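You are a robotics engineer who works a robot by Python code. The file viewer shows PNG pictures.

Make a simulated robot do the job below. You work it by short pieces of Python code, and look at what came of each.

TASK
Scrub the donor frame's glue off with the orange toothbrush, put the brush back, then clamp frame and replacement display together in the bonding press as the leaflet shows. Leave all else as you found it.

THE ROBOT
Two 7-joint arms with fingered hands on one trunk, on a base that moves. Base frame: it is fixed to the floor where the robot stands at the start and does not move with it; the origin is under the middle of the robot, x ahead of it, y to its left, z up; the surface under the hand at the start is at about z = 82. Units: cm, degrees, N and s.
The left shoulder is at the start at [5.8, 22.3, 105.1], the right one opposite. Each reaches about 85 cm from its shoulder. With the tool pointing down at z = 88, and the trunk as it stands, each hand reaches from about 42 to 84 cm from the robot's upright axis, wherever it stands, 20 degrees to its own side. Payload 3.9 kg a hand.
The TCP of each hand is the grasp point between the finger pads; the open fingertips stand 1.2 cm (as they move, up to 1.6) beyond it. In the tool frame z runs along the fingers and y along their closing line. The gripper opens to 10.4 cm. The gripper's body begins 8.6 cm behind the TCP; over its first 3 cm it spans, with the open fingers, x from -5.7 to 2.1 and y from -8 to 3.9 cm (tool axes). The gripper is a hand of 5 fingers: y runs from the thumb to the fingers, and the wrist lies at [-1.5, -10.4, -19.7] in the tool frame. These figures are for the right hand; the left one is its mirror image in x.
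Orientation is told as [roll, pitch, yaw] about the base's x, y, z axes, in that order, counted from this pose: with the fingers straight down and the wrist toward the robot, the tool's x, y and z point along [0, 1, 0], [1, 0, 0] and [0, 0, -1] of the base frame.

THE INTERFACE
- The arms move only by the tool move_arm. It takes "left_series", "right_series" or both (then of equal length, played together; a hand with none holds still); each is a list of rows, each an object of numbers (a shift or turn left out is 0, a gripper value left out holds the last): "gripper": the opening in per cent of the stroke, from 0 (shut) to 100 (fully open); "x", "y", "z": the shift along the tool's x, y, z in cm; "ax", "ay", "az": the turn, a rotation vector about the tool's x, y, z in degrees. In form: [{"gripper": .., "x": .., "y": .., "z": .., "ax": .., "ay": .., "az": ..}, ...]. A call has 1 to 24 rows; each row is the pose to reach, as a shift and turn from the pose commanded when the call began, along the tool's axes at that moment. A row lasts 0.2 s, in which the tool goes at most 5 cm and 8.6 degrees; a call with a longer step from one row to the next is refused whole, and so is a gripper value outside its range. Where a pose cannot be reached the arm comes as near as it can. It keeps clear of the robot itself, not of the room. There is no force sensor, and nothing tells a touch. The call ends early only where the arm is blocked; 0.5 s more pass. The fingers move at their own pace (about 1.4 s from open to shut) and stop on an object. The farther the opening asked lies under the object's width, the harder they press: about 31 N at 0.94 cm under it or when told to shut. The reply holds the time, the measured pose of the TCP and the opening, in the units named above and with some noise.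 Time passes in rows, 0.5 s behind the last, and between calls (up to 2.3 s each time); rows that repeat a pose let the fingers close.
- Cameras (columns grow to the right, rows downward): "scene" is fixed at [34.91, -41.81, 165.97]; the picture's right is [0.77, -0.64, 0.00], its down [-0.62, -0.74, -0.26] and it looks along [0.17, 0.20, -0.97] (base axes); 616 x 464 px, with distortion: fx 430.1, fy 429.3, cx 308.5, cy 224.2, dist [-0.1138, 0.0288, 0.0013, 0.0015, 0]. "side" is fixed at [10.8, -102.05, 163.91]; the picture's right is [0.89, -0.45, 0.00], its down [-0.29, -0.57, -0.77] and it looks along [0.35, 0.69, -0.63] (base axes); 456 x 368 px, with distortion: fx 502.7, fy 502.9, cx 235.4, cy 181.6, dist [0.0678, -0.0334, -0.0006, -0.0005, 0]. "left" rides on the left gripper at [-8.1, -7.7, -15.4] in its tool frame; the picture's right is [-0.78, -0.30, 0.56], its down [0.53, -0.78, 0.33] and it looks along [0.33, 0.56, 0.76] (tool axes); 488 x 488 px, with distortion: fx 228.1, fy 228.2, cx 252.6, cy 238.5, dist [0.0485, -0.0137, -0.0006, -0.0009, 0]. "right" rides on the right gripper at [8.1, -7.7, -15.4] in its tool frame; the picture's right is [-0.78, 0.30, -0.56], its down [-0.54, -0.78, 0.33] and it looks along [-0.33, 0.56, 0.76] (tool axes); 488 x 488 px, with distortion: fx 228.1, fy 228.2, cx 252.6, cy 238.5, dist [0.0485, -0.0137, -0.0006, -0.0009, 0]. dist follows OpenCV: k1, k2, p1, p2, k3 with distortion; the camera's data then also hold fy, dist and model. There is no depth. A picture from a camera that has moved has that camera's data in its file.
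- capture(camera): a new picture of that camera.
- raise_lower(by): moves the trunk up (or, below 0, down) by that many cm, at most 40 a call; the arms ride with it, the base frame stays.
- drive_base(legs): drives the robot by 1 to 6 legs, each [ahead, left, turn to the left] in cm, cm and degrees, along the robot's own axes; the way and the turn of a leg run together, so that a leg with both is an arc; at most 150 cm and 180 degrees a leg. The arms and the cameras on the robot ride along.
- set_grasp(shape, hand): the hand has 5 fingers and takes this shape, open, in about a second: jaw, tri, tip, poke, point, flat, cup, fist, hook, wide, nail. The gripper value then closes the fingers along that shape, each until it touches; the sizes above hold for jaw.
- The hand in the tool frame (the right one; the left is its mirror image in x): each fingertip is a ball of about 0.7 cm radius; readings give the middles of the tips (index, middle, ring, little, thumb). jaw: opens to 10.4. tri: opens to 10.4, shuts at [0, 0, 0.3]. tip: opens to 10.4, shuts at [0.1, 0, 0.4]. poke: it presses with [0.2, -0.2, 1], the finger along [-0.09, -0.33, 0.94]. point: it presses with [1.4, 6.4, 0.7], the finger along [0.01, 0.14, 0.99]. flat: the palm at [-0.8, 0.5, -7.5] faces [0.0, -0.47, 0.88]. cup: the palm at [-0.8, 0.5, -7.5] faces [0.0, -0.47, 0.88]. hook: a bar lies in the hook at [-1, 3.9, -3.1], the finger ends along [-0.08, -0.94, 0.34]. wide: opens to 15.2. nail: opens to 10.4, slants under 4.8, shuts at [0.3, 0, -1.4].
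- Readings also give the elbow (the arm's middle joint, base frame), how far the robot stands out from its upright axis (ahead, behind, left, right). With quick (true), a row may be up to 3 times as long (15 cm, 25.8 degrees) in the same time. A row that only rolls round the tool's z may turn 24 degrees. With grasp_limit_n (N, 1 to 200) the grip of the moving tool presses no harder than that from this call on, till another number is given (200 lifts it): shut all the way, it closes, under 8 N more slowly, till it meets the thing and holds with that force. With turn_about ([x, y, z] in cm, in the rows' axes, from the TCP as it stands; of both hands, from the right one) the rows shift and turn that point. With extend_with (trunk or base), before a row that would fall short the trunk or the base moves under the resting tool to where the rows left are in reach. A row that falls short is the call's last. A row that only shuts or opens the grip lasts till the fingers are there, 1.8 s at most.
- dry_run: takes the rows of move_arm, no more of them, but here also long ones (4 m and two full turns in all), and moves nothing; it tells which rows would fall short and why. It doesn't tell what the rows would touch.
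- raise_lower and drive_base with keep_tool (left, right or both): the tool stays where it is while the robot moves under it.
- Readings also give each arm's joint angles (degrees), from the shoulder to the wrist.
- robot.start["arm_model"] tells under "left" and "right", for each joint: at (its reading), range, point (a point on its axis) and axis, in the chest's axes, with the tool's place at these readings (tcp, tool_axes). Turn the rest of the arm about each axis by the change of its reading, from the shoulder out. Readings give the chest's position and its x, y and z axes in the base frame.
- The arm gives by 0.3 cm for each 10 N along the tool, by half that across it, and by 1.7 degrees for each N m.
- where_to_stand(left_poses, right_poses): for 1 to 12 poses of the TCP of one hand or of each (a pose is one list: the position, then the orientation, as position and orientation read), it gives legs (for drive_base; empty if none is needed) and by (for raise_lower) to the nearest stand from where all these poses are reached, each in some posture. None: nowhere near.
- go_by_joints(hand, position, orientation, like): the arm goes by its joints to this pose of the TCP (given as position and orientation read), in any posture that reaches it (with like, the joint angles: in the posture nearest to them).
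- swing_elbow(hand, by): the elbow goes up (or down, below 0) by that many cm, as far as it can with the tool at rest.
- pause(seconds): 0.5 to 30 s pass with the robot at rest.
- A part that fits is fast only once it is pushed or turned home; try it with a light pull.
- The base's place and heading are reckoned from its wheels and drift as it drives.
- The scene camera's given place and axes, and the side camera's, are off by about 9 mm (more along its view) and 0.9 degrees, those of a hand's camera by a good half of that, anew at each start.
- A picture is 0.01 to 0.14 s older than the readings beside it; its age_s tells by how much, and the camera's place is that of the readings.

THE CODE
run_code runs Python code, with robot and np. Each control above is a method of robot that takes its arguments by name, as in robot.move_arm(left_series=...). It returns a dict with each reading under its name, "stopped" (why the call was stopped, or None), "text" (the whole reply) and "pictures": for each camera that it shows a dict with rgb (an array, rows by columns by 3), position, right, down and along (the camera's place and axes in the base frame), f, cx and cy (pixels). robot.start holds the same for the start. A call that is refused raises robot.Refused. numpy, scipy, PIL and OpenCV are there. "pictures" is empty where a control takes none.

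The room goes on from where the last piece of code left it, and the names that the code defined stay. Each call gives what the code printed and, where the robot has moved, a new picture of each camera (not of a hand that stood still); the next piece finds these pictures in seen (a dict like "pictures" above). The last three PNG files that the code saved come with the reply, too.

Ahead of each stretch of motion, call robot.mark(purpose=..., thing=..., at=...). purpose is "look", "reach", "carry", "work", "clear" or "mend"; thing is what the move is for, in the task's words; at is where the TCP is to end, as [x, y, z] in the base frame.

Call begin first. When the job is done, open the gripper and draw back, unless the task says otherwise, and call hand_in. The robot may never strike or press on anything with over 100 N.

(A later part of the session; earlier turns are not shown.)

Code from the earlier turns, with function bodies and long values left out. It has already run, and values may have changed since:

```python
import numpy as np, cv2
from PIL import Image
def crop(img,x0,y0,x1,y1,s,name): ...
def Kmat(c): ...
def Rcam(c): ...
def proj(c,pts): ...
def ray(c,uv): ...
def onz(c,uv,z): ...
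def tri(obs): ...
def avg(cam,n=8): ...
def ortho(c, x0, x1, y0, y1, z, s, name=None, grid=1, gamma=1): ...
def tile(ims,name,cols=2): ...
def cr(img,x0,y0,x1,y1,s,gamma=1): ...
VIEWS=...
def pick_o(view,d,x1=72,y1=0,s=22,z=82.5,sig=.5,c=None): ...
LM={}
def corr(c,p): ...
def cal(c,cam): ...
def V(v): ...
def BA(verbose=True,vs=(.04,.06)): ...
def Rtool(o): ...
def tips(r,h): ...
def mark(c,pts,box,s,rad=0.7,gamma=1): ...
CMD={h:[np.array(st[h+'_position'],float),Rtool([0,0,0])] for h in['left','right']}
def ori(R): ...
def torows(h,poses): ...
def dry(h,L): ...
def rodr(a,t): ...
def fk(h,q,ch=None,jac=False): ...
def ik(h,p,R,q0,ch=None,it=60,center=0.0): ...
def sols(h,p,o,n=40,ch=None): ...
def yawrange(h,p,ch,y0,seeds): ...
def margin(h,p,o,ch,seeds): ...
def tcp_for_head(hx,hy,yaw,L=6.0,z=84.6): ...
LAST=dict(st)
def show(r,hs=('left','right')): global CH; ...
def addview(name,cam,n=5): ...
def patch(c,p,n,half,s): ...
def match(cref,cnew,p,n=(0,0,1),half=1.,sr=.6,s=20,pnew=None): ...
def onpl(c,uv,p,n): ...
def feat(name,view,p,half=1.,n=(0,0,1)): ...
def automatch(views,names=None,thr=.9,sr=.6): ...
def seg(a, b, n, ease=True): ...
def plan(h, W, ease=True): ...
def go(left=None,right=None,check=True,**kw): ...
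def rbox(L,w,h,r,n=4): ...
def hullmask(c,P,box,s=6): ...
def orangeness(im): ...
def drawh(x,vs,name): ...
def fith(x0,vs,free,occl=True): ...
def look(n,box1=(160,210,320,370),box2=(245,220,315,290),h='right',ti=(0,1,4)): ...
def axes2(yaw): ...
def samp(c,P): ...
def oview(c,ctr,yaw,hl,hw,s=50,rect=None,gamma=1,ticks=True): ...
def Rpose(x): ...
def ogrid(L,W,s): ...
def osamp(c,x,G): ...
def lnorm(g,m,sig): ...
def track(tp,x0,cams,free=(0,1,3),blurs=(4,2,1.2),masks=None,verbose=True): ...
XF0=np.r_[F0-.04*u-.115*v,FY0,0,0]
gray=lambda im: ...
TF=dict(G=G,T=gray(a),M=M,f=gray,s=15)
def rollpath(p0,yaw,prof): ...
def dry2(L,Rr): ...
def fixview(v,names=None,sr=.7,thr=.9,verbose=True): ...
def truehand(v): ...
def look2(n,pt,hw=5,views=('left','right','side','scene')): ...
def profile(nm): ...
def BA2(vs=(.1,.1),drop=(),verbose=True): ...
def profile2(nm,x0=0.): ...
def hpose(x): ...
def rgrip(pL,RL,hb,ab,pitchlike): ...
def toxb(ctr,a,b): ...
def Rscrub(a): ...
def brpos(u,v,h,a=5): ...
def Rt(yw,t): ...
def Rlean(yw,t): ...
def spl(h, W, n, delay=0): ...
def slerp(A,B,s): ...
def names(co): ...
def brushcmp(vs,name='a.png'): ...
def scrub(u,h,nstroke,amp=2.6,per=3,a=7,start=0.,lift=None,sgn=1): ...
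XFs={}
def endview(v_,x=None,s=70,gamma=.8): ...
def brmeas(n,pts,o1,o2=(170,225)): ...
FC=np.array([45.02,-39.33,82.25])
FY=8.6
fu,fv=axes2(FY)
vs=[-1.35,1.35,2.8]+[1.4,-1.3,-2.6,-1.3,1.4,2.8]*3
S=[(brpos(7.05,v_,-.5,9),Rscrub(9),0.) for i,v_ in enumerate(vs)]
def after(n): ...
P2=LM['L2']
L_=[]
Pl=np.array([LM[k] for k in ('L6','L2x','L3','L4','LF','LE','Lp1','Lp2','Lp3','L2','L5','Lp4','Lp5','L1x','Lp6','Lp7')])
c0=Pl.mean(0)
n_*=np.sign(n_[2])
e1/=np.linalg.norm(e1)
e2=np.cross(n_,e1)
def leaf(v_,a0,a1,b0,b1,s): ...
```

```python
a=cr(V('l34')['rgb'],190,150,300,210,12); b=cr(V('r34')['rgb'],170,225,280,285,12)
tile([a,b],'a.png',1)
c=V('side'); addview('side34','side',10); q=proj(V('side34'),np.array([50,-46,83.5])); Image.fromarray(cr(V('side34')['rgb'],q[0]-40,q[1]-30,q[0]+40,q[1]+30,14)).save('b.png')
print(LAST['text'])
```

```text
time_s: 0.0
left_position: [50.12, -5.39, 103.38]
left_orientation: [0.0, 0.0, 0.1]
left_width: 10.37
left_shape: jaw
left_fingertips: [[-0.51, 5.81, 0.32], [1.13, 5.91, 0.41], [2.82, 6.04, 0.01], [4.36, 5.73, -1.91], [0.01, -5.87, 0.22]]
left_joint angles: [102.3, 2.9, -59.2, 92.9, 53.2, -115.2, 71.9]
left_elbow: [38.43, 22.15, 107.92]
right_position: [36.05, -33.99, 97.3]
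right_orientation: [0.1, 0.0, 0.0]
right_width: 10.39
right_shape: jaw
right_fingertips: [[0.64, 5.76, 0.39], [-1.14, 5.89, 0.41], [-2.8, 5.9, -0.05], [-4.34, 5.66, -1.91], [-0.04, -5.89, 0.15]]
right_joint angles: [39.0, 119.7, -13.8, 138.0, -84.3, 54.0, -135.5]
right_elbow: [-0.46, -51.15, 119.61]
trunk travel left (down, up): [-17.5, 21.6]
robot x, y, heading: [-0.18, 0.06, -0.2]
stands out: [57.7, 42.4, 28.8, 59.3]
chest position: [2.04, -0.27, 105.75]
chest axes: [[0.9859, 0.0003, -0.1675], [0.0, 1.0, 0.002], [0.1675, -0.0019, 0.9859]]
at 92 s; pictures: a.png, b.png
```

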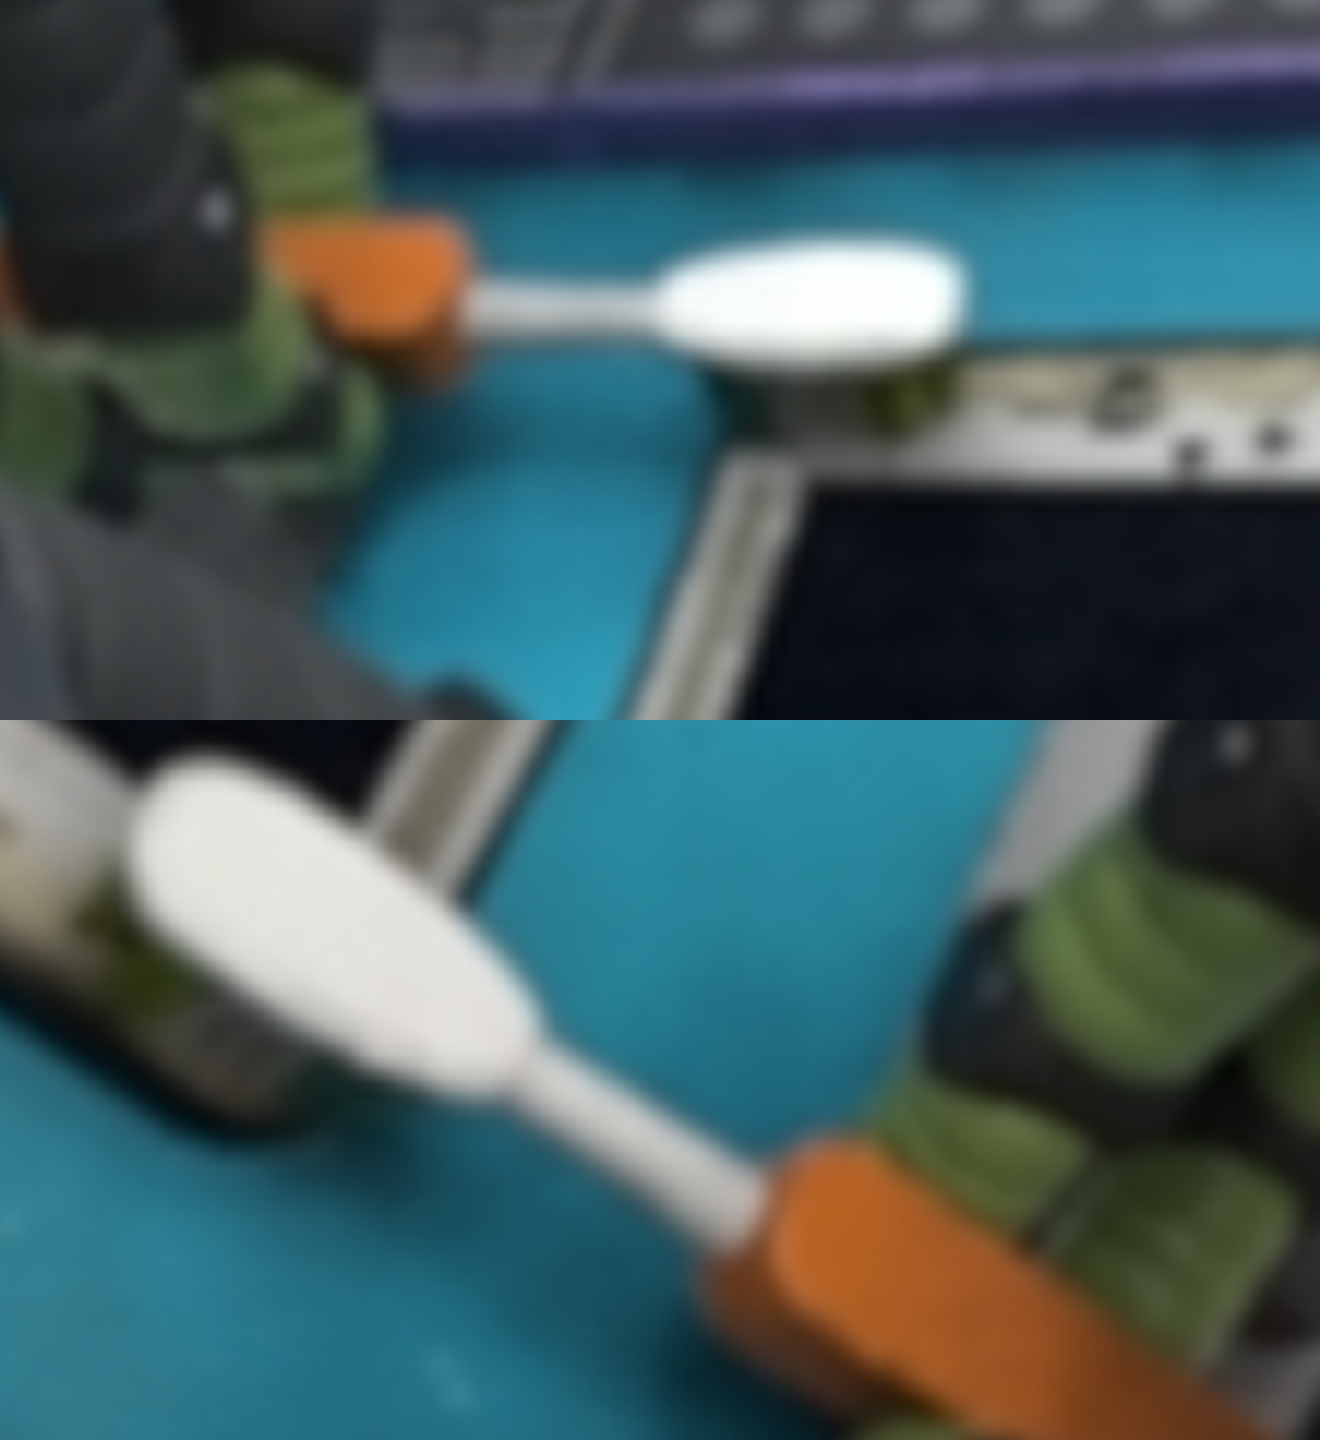

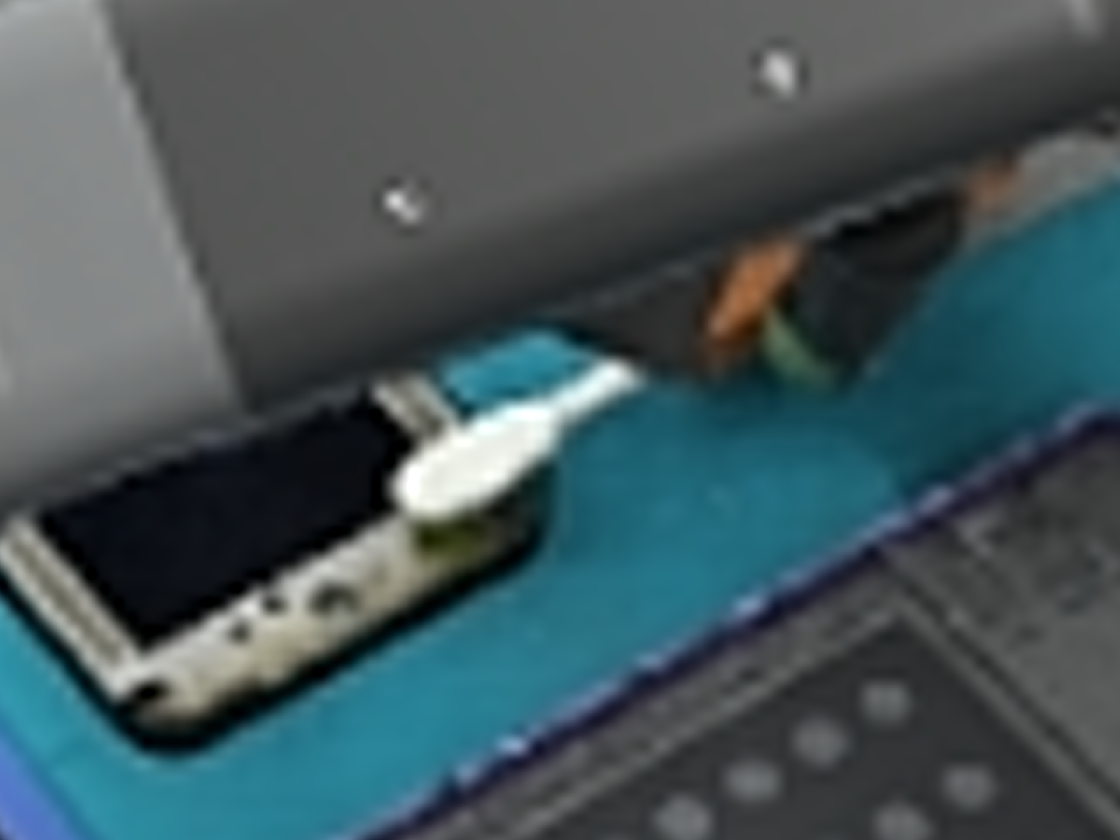

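```python
brmeas(34,{'neckhead':((660,308),(522,352)),'neckhandle':((468,312),(752,508)),'tip':((963,295),(150,88))},(190,150))
# smear brightness profile, start versus now
for k in ('r1','r31','r34','l31','l34'):
    x_=XFs.get(k)
    if x_ is None: x_=track(TF,[*XF0[:2],82.27,XF0[3],0,0],[V(k)],verbose=False); XFs[k]=x_
    u,v=axes2(x_[3]); 
    P=np.array([[x_[:3]+uu*u+vv*v for vv in (-2.8,-2.2,-1.6,-1,1,1.5)] for uu in (7.65,6.8)]); im,ok=samp(V(k),P)
    print(k,(im[0].mean(-1)/im[1,0].mean()).round(2),((im[0,:,0]-im[0,:,2])/im[0].mean(-1)).round(2))
```

```text
34 neckhead tool [ 3.86 -0.33 -0.09] frame [7.27 4.03 1.4 ] [-0.1 -0. ]
34 neckhandle tool [ 1.96 -0.32  0.17] frame [7.22 5.95 1.45] [-0.1 -0. ]
34 tip tool [ 6.65 -0.35 -0.54] frame [7.33 1.21 1.42] [-0.4 -0. ]
r1 [0.77 0.69 0.77 0.75 0.82 0.44] [0.19 0.19 0.2  0.2  0.19 0.08]
r31 [0.69 0.62 0.64 0.58 1.19 1.14] [0.2  0.22 0.22 0.31 0.03 0.03]
r34 [0.66 0.57 0.71 0.67 0.72 0.52] [0.2  0.2  0.22 0.22 0.22 0.24]
l31 [0.75 0.68 0.71 0.62 0.49 0.56] [0.14 0.13 0.13 0.14 0.13 0.11]
l34 [0.77 0.73 0.78 0.79 0.73 0.53] [0.14 0.14 0.14 0.16 0.15 0.18]
at 92 s; pictures: none, as the robot has not moved
```

```python
FC=np.array([44.97,-39.35,82.25]); FY=7.9; fu,fv=axes2(FY)
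def tcp(u,v,z,a):
    # TCP for the head over (u,v), with the TCP at height z
    R=Rscrub(a); p=FC+u*fu+v*fv-Rscrub(0)@np.array([5.35,-.33,0]); p[2]=z; return (p,R,0.)
vs=[1.4,-1.3,-2.6,-1.3,1.4,2.8]*3
As=np.minimum(9+1.5*np.arange(1,19),15)
S=[tcp(7.35,v_,83.95,a_) for v_,a_ in zip(vs,As)]
print(S[-1][0],CMD['right'][0])
robot.mark(purpose='work',thing="donor frame's glue",at=S[-1][0].round(1).tolist())
r=go(right=S,grasp_limit_n=16)
after(35)
```

```text
[ 54.00751284 -45.18320338  83.95      ] [ 53.91567662 -44.89232258  83.98533151]
t 95.8 stopped None base [-0.18, 0.06, -0.2] chest [2.0, -0.42, 105.63]
right [54.24, -45.26, 83.89] [-14.8, -0.1, 97.8] cmd [ 54.01 -45.18  83.95] [-15.    0.   97.9] w 0.63 q [  81.   62.  -60.   58.  114.  -92. -106.]
   tips [[0.89, 0.88, 0.38], [-0.79, 0.95, 0.38], [-2.44, -0.41, -6.54], [-3.7, -0.6, -7.08], [0.09, -1.31, 0.28]]
l35 3 rms 0.26 [ 0.04 -0.02  0.13  0.01 -0.04 -0.04] ['pp1', 'pp2', 'pp3']
[ 44.12 -35.21  83.77] [-19.8  -3.1 -49.1]
r35 8 rms 0.43 [-0.27  0.11 -0.25 -0.17  0.03 -0.07] ['L6', 'L2x', 'L5', 'pp2', 'n2b', 'pc1', 'pp4', 'pp1']
[ 54.02 -45.56  83.83] [-14.7  -0.2  97.9]
[ 44.70743642 -39.34564187  82.27         4.02054886   0.           0.        ]
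at 96 s; pictures: scene, right, side, a.png, c.png, b.png
```

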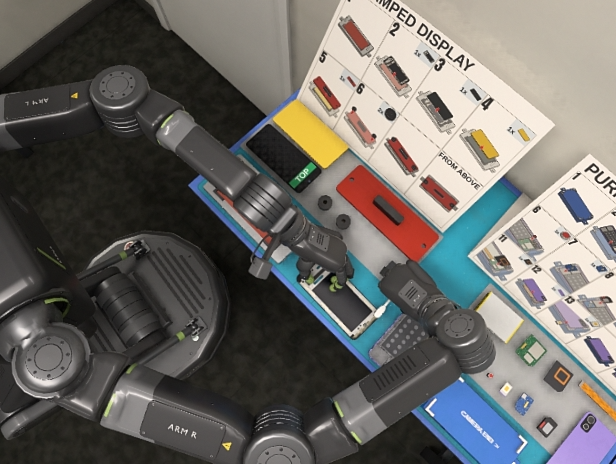

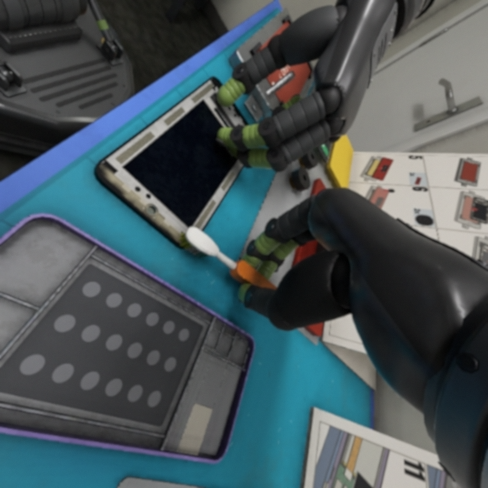

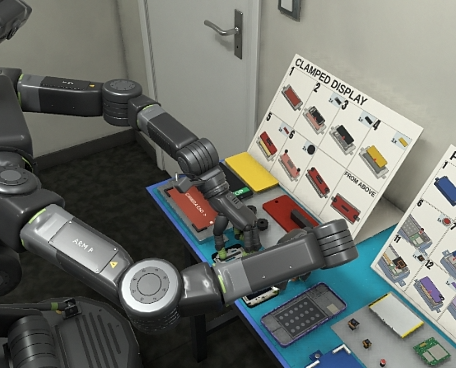

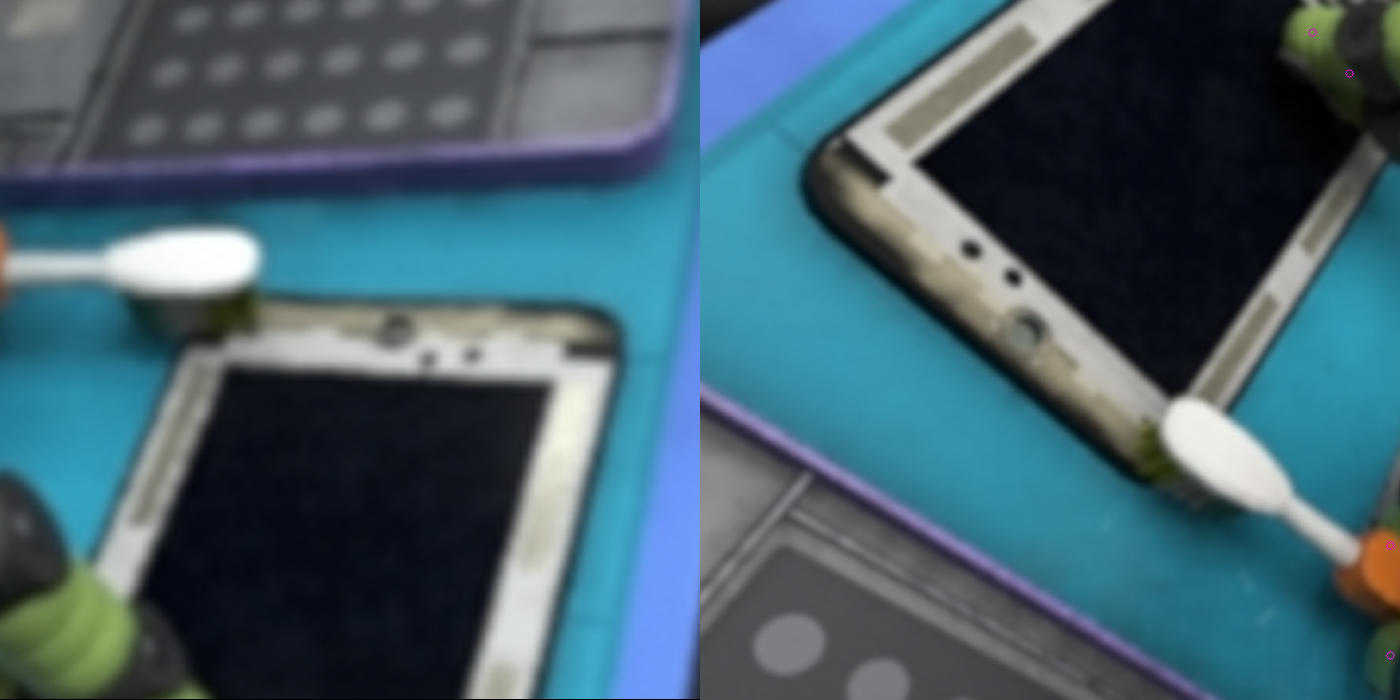

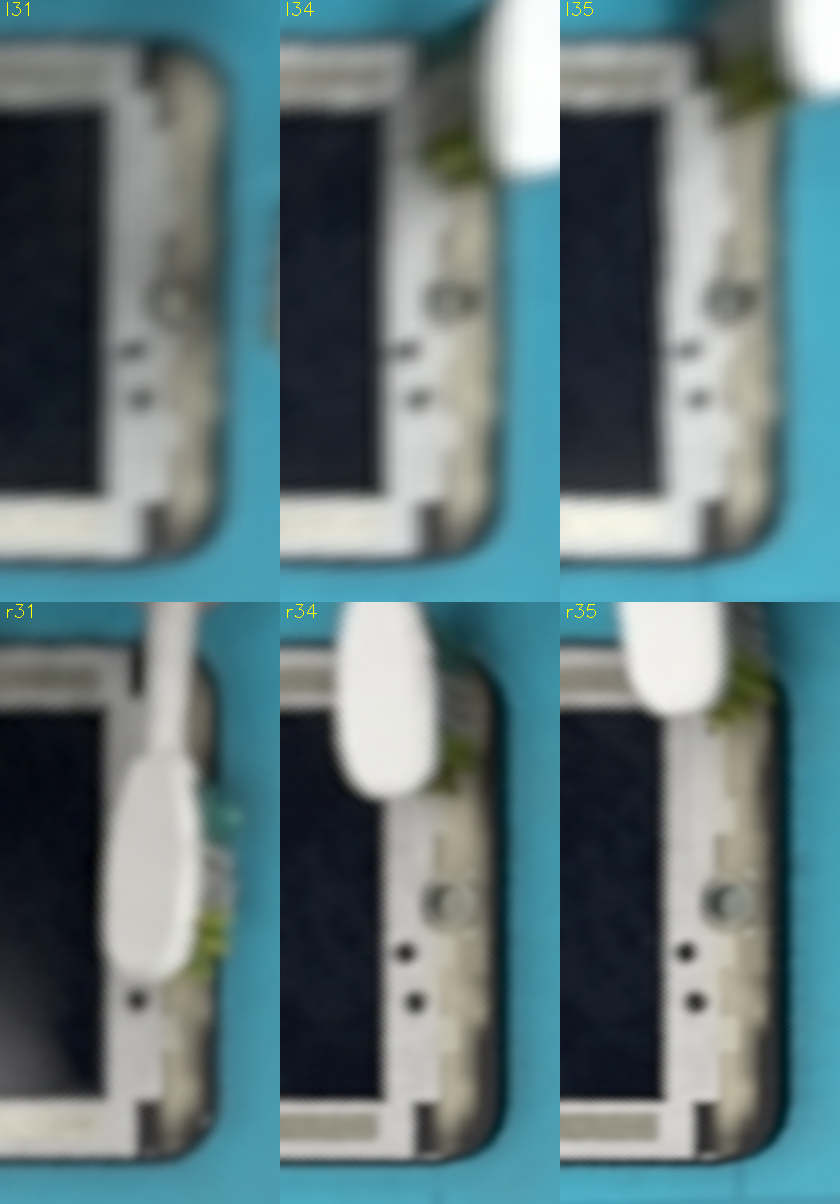

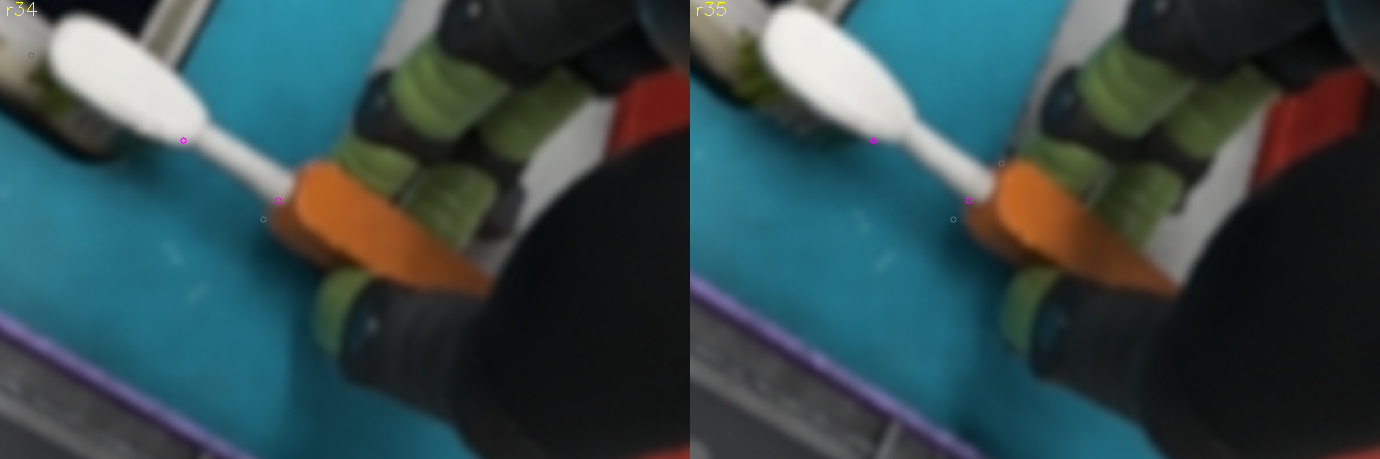

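```python
print({k:LM[k].round(2) for k in ('trayNR','trayNL','pp1','pp2','pp3','pp4','tabR','tabR2','prc')})
addview('scene35','scene',6)
a=ortho(V('scene30'),36,68,-58,-24,82.05,22,grid=2); b=ortho(V('r35'),36,68,-58,-24,82.05,22,grid=2)
tile([a,b],'a.png')
a=cr(V('l35')['rgb'],180,150,290,210,12); b=cr(V('r35')['rgb'],170,220,280,280,12)
tile([a,b],'b.png',1)
Image.fromarray(cr(V('r35')['rgb'],195,65,295,185,9,.7)).save('c.png')
```

```text
{'trayNR': array([ 53.47, -45.41,  82.09]), 'trayNL': array([49.25, -1.86, 82.  ]), 'pp1': array([ 48.82, -54.18,  82.19]), 'pp2': array([ 54.88, -54.84,  82.3 ]), 'pp3': array([ 42.73, -51.49,  82.6 ]), 'pp4': array([ 47.02, -52.33,  82.23]), 'tabR': array([ 45.07, -28.14,  82.9 ]), 'tabR2': array([ 45.08, -27.96,  82.19]), 'prc': array([ 49.76, -26.2 ,  83.7 ])}
at 96 s; pictures: a.png, b.png, c.png
```

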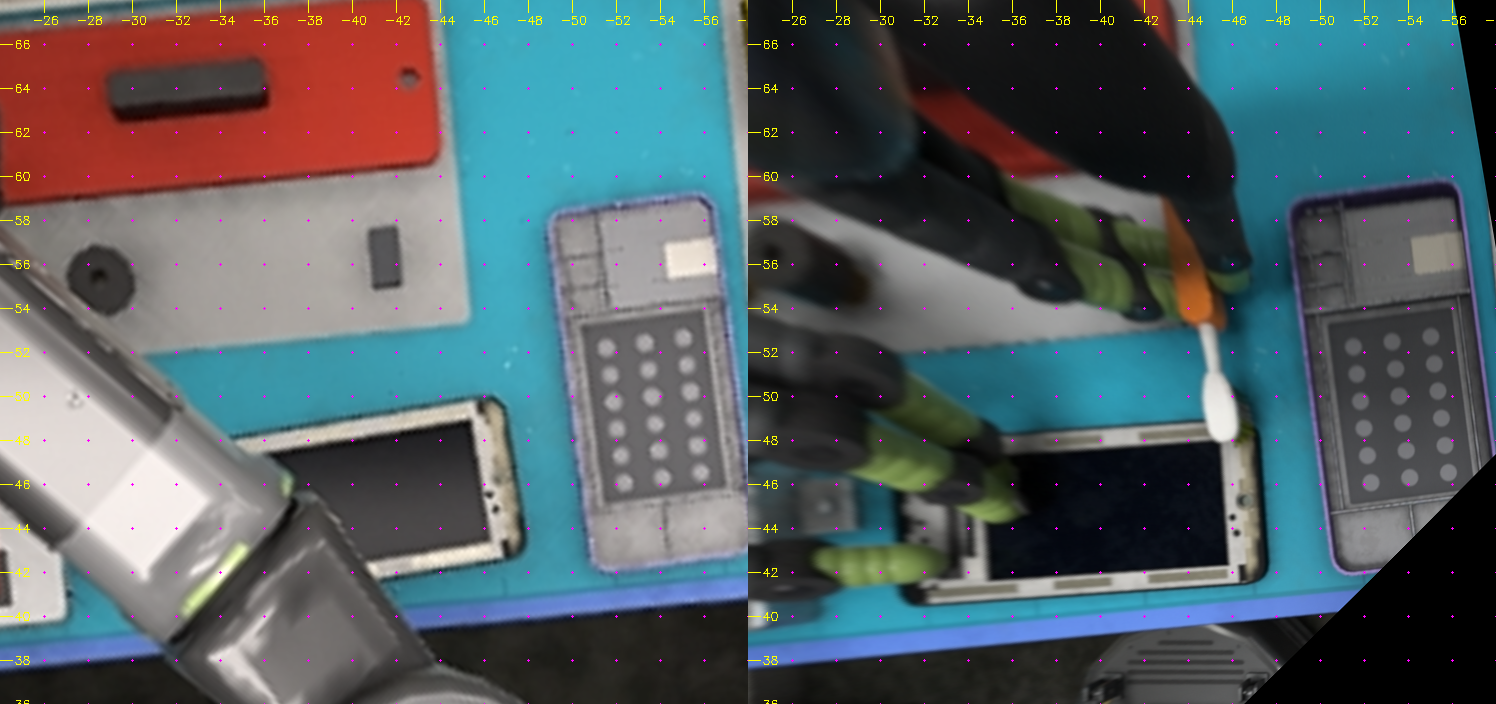

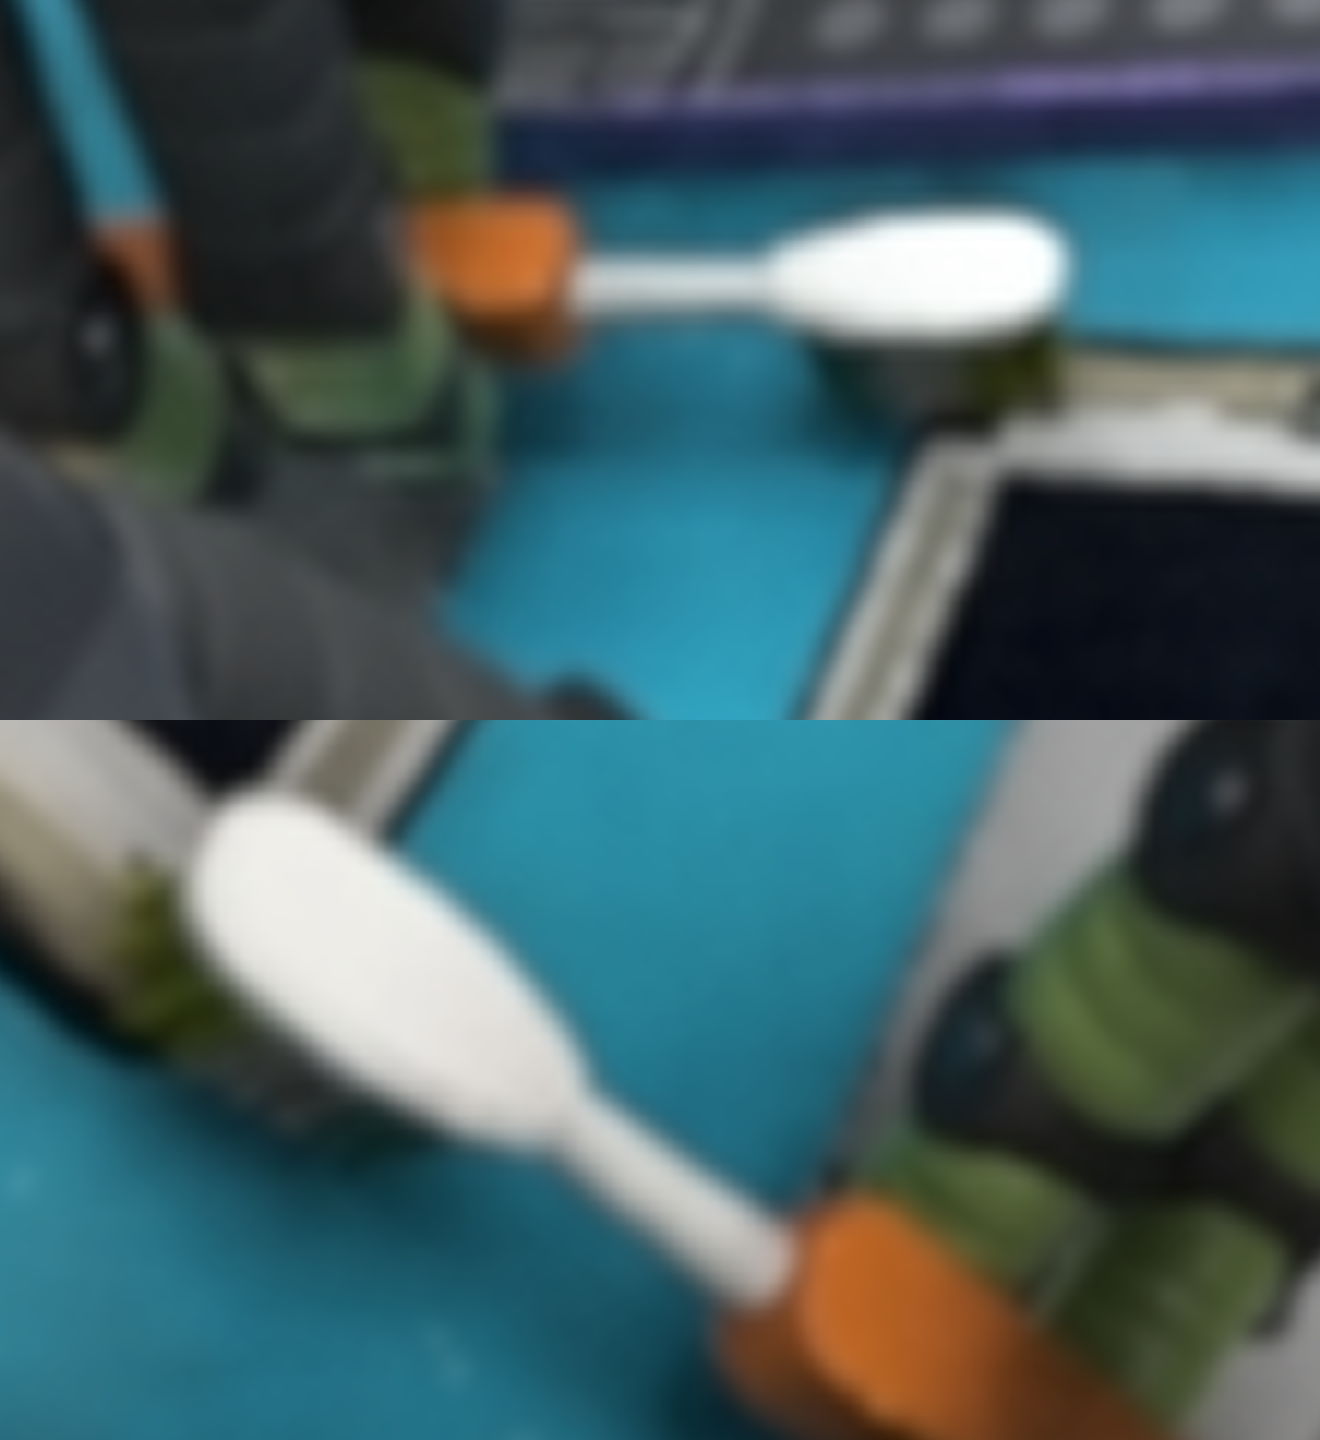

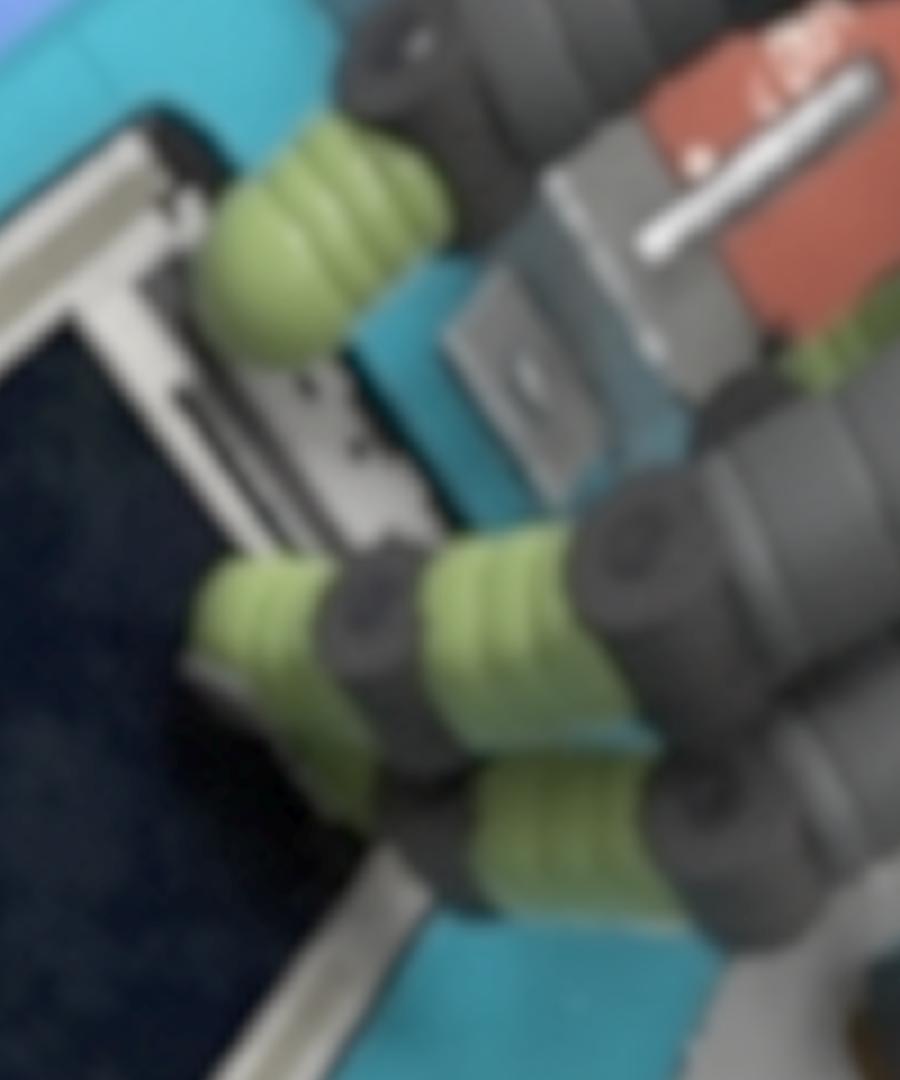

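```python
brmeas(35,{'neckhead':((772,278),(572,405)),'neckhandle':((578,282),(778,562)),'tip':((1068,266),(218,118))},(180,150),(170,220))
print(XFs['r35'],XFs['l35'])
```

```text
35 neckhead tool [ 3.75 -0.27 -0.89] frame [7.38 5.02 1.48] [-0.5 -0.2]
35 neckhandle tool [ 1.9  -0.22 -0.44] frame [7.2  6.92 1.52] [-0.1 -0.1]
35 tip tool [ 6.47 -0.28 -1.62] frame [7.57 2.21 1.51] [-0.6 -0.1]
[ 44.72212064 -39.31104995  82.27         3.93798003   0.           0.        ] [ 44.70743642 -39.34564187  82.27         4.02054886   0.           0.        ]
at 96 s; pictures: none, as the robot has not moved
```

```python
FC=np.array([44.71,-39.33,82.25]); FY=4.0; fu,fv=axes2(FY)
offR=np.array([0,-.3,-.08])
def fp(u,v,z): p=FC+u*fu+v*fv; p[2]=z; return p
robot.mark(purpose='mend',thing='orange toothbrush',at=fp(7.4,1,83.85).round(1).tolist())
SR=plan('right',[(fp(7.33,6.3,83.68)-offR,Rscrub(11),None,3),(None,None,None,1),(None,None,21,1)])
SL=plan('left',[([44.2,-35.0,83.15],None,None,3)])
r=go(left=SL,right=SR,grasp_limit_n=6)
after(36)
```

```text
t 98.4 stopped None base [-0.18, 0.06, -0.2] chest [1.98, -0.41, 105.64]
left [44.09, -35.08, 83.88] [-19.8, -3.1, -49.1] cmd [ 44.2  -35.    83.15] [-19.8  -2.7 -49.1] w 2.84 q [ 92. -21. -88.  59.  74. -47.  40.]
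   tips [[-0.83, 2.26, 0.34], [0.87, 2.24, 0.32], [2.54, -0.73, -5.49], [3.75, -0.83, -6.17], [-0.07, -2.27, 0.34]]
right [51.67, -45.92, 83.81] [-10.8, 0.0, 94.3] cmd [ 51.51 -45.9   83.76] [-11.   0.  94.] w 1.92 q [  79.   66.  -59.   63.  115.  -92. -100.]
   tips [[0.93, 1.79, 0.43], [-0.9, 1.83, 0.41], [-2.53, -0.7, -5.64], [-3.69, -0.82, -6.18], [0.01, -2.0, 0.41]]
l36 2 rms 0.14 [ 0.03  0.02  0.05  0.04 -0.03  0.  ] ['pp1', 'pp3']
[ 44.07 -35.09  83.82] [-19.8  -3.1 -49.1]
r36 9 rms 0.35 [-0.18  0.1  -0.25 -0.14 -0.01 -0.09] ['L6', 'L2x', 'Lp3', 'L5', 'pp1', 'pp2', 'n2b', 'pc1', 'pp4']
[ 51.49 -46.16  83.84] [-10.7  -0.1  94.3]
[ 44.69272198 -39.2872739   82.27         4.06742176   0.           0.        ]
at 99 s; pictures: scene, right, side, a.png, c.png, b.png
```

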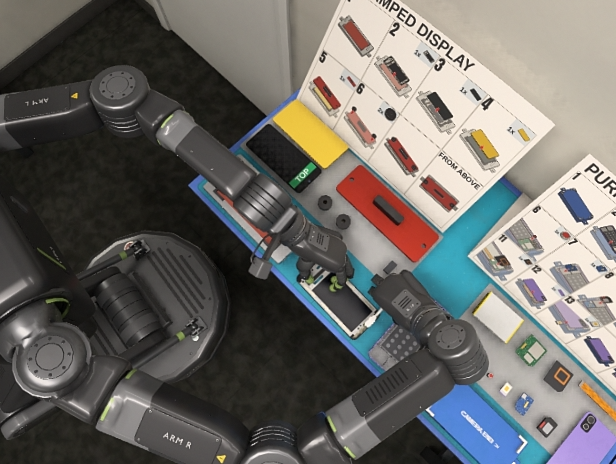

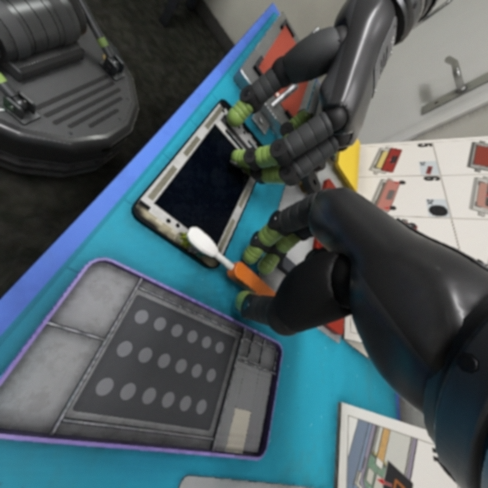

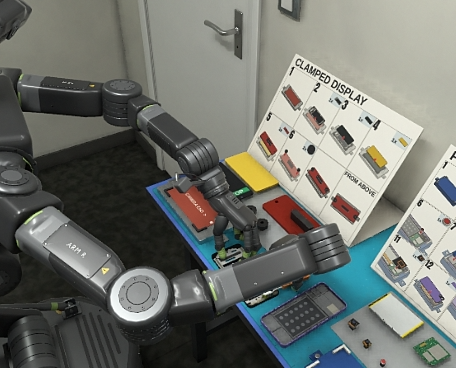

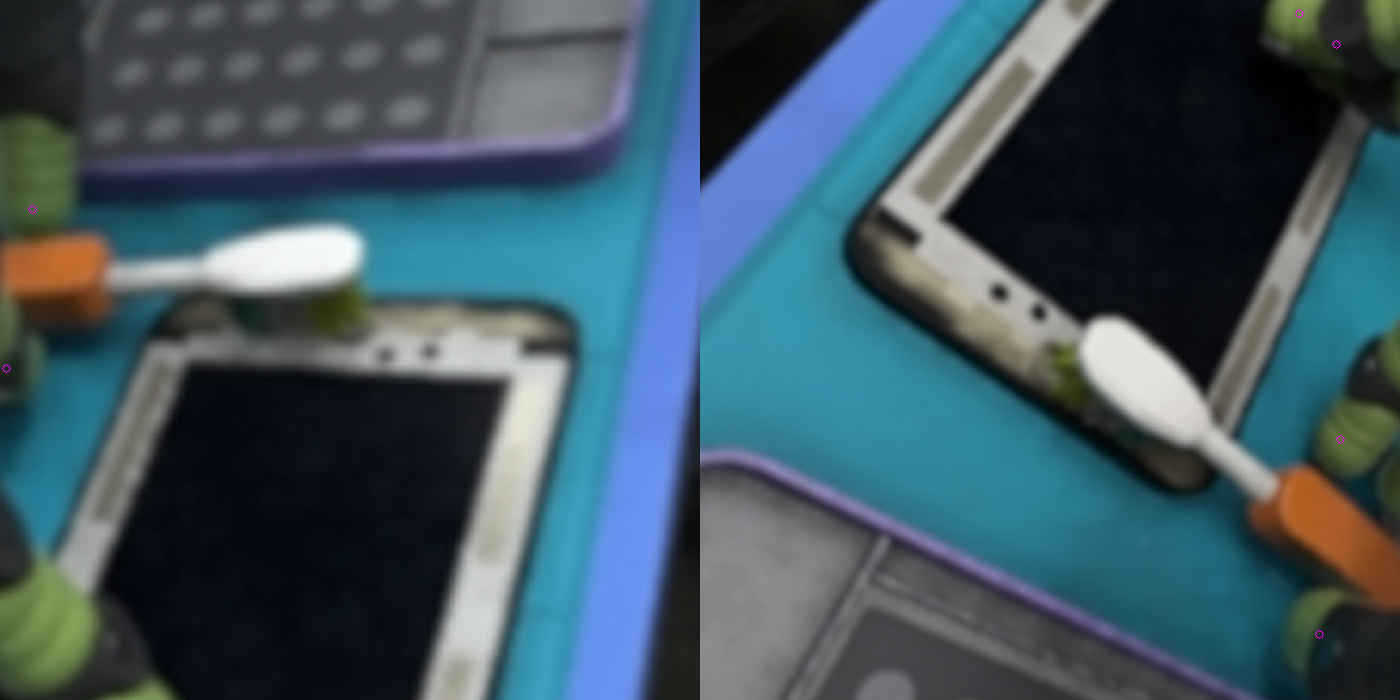

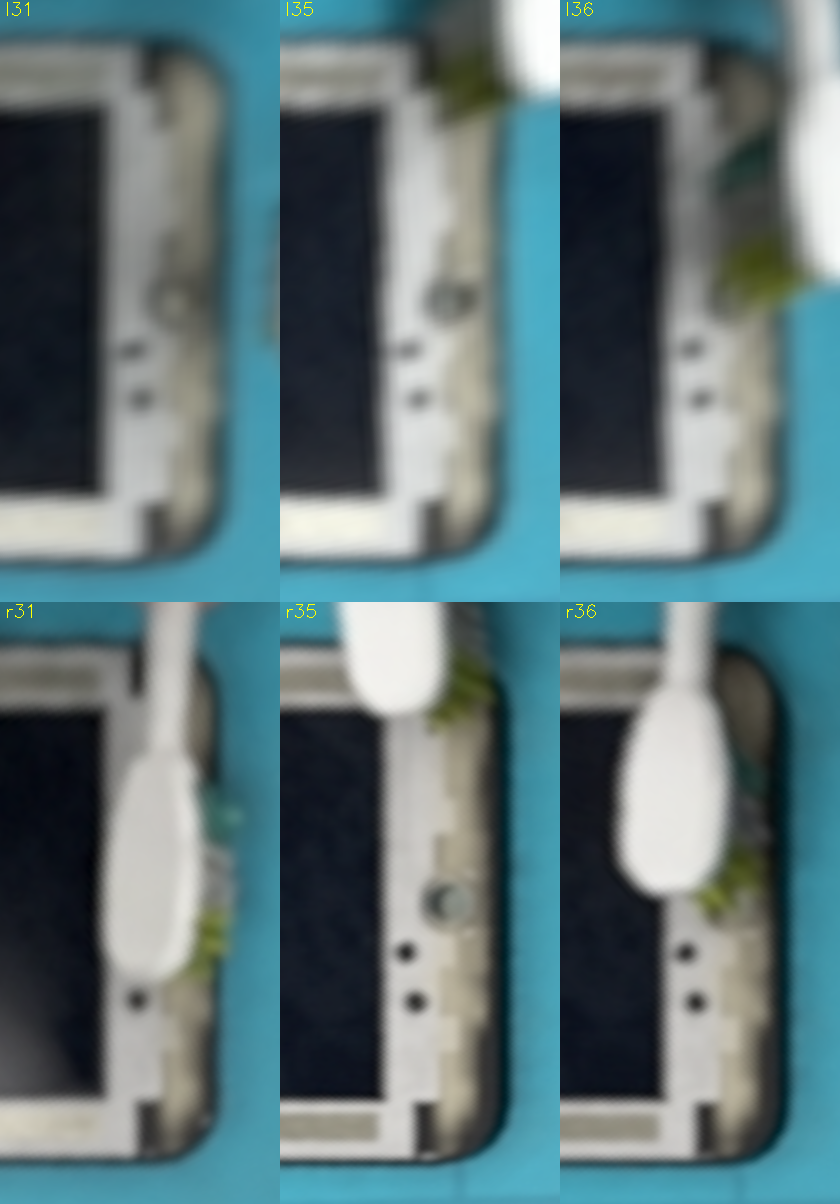

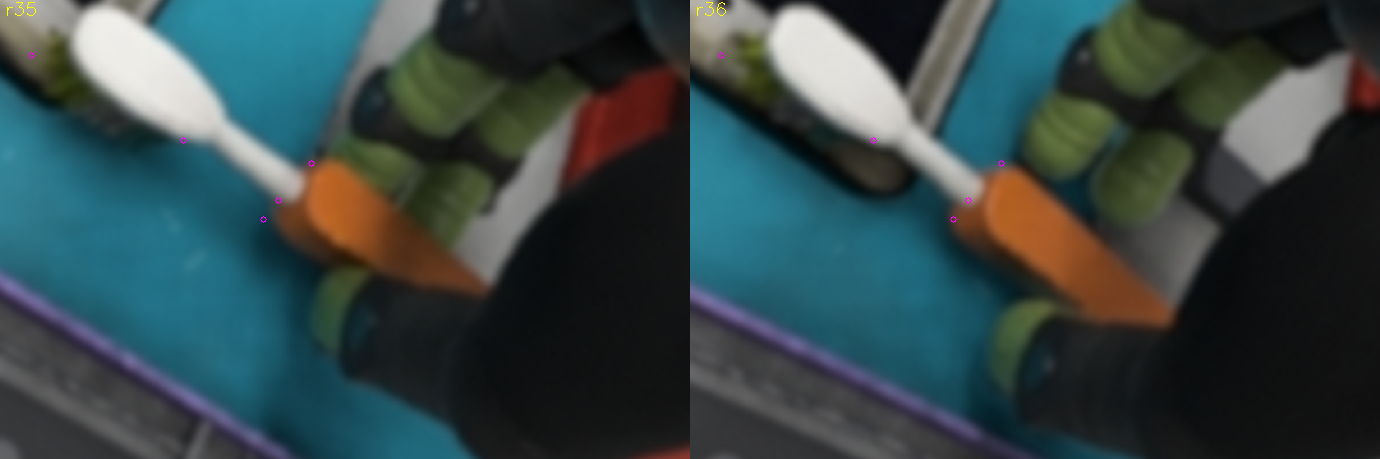

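```python
a=cr(V('l36')['rgb'],195,150,305,210,12); b=cr(V('r36')['rgb'],170,220,280,280,12)
tile([a,b],'a.png',1)
```

```text
at 99 s; pictures: a.png
```

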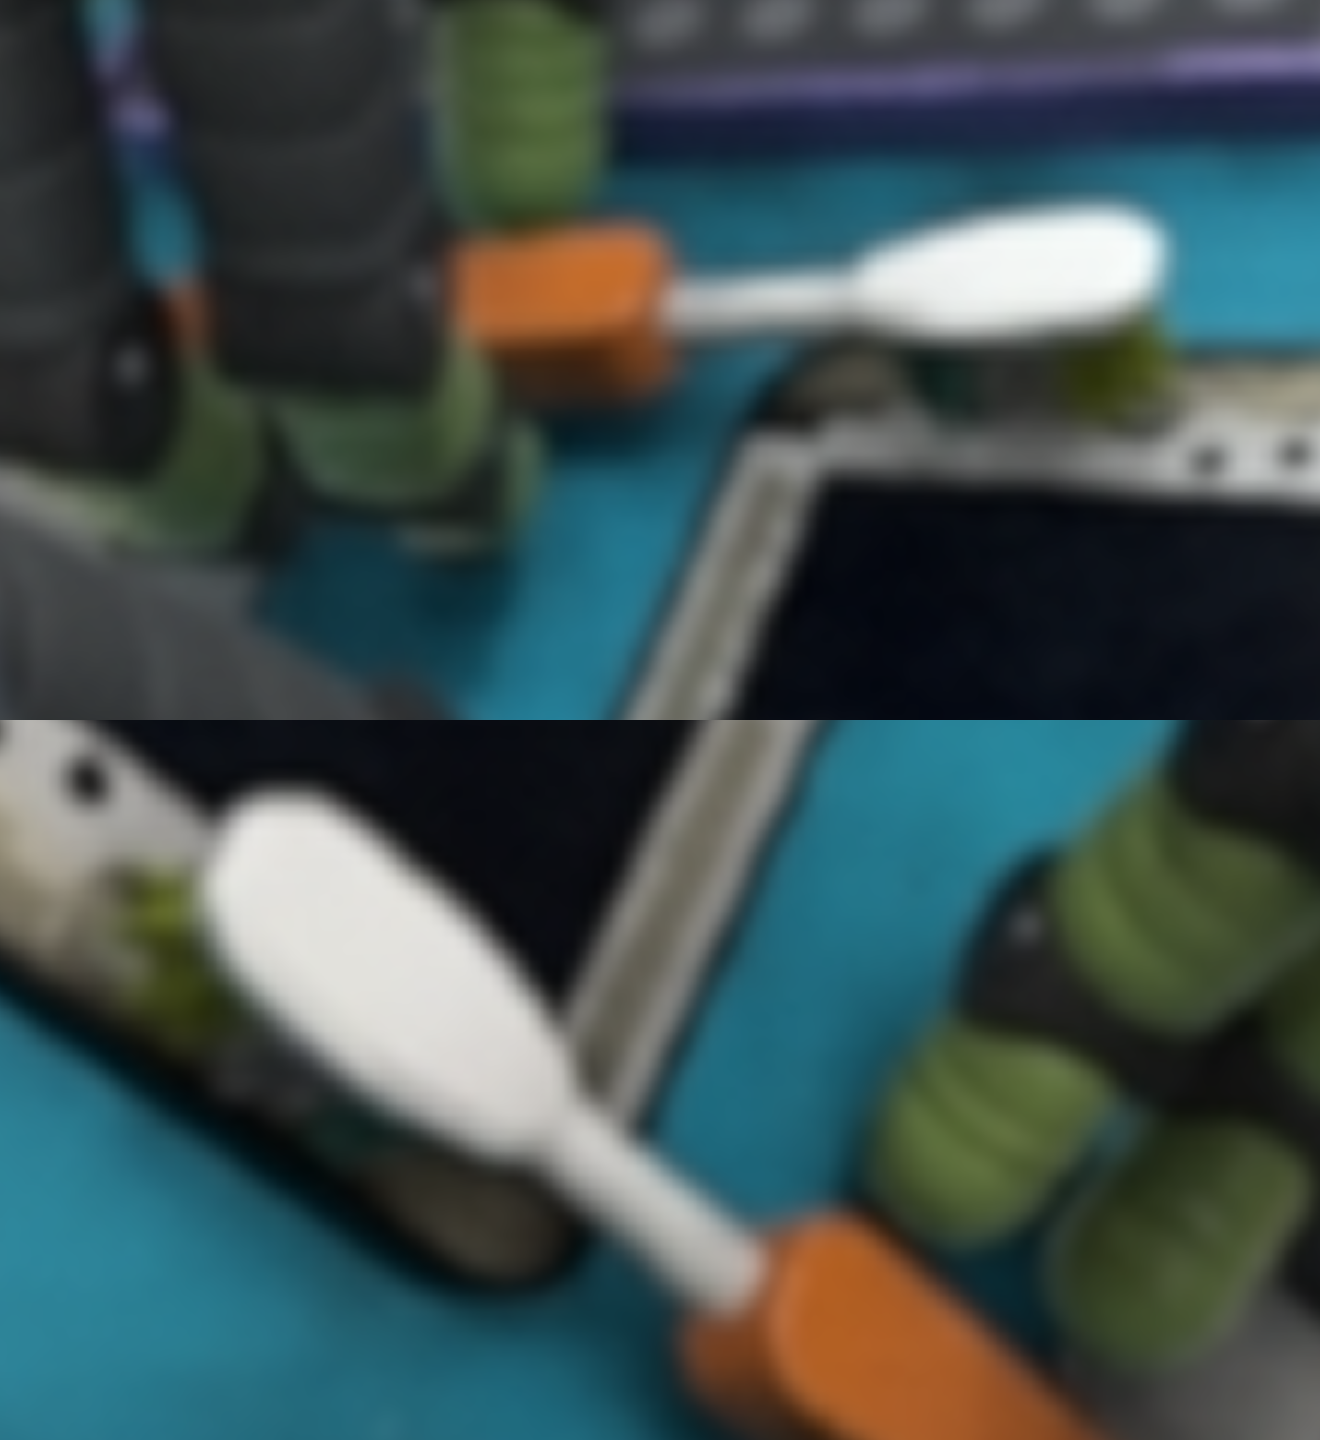

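```python
brmeas(36,{'neckhead':((858,295),(560,412)),'neckhandle':((668,312),(748,572)),'tip':((1165,248),(238,112))},(195,150),(170,220))
```

```text
36 neckhead tool [ 3.79 -0.15 -0.36] frame [7.51 2.51 1.24] [-0.4 -0.2]
36 neckhandle tool [ 1.97 -0.13  0.24] frame [7.48 4.4  0.99] [-0.2 -0.1]
36 tip tool [ 6.48 -0.15 -1.45] frame [ 7.53 -0.34  1.8 ] [-0.4 -0.1]
at 99 s; pictures: none, as the robot has not moved
```

```python
FC=np.array([44.70,-39.30,82.25])
offR=np.array([0,-.27,.05])
robot.mark(purpose='reach',thing='orange toothbrush',at=fp(7.42,1.15,83.85).round(1).tolist())
r=go(right=spl('right',[(fp(7.42,4.5,84.0)-offR,Rscrub(4),21),(fp(7.42,1.15,83.87)-offR,Rscrub(-7),21)],5))
look2(37,fp(7.5,1,83.5),4,('left','right'))
for v_ in ('l37','r37'):
    fixview(v_); print(truehand(v_)[0].round(2),ori(truehand(v_)[1]).round(1))
print(fp(7.42,1.15,83.87))
```

```text
t 100.5 stopped None base [-0.18, 0.06, -0.2] chest [1.99, -0.41, 105.64]
right [46.4, -46.36, 83.93] [7.0, -0.1, 94.1] cmd [ 46.36 -46.35  83.82] [ 7.  0. 94.] w 1.92 q [  81.   64.  -62.   60.  114. -106.  -91.]
   tips [[0.93, 1.79, 0.43], [-0.9, 1.83, 0.41], [-2.53, -0.7, -5.64], [-3.69, -0.82, -6.18], [0.01, -2.0, 0.41]]
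l37 1 rms 0.02 [ 0.02  0.03  0.01  0.02 -0.01 -0.01] ['pp3']
[ 44.09 -35.04  83.81] [-19.8  -3.2 -49.1]
r37 5 rms 0.59 [-0.35  0.14 -0.24 -0.12 -0.   -0.1 ] ['Lp3', 'pp1', 'pc1', 'pp4', 'pp2']
[ 46.12 -46.7   83.91] [ 7.1 -0.2 94.1]
[ 46.36479169 -46.62170531  83.87      ]
at 100 s; pictures: scene, right, side, a.png
```

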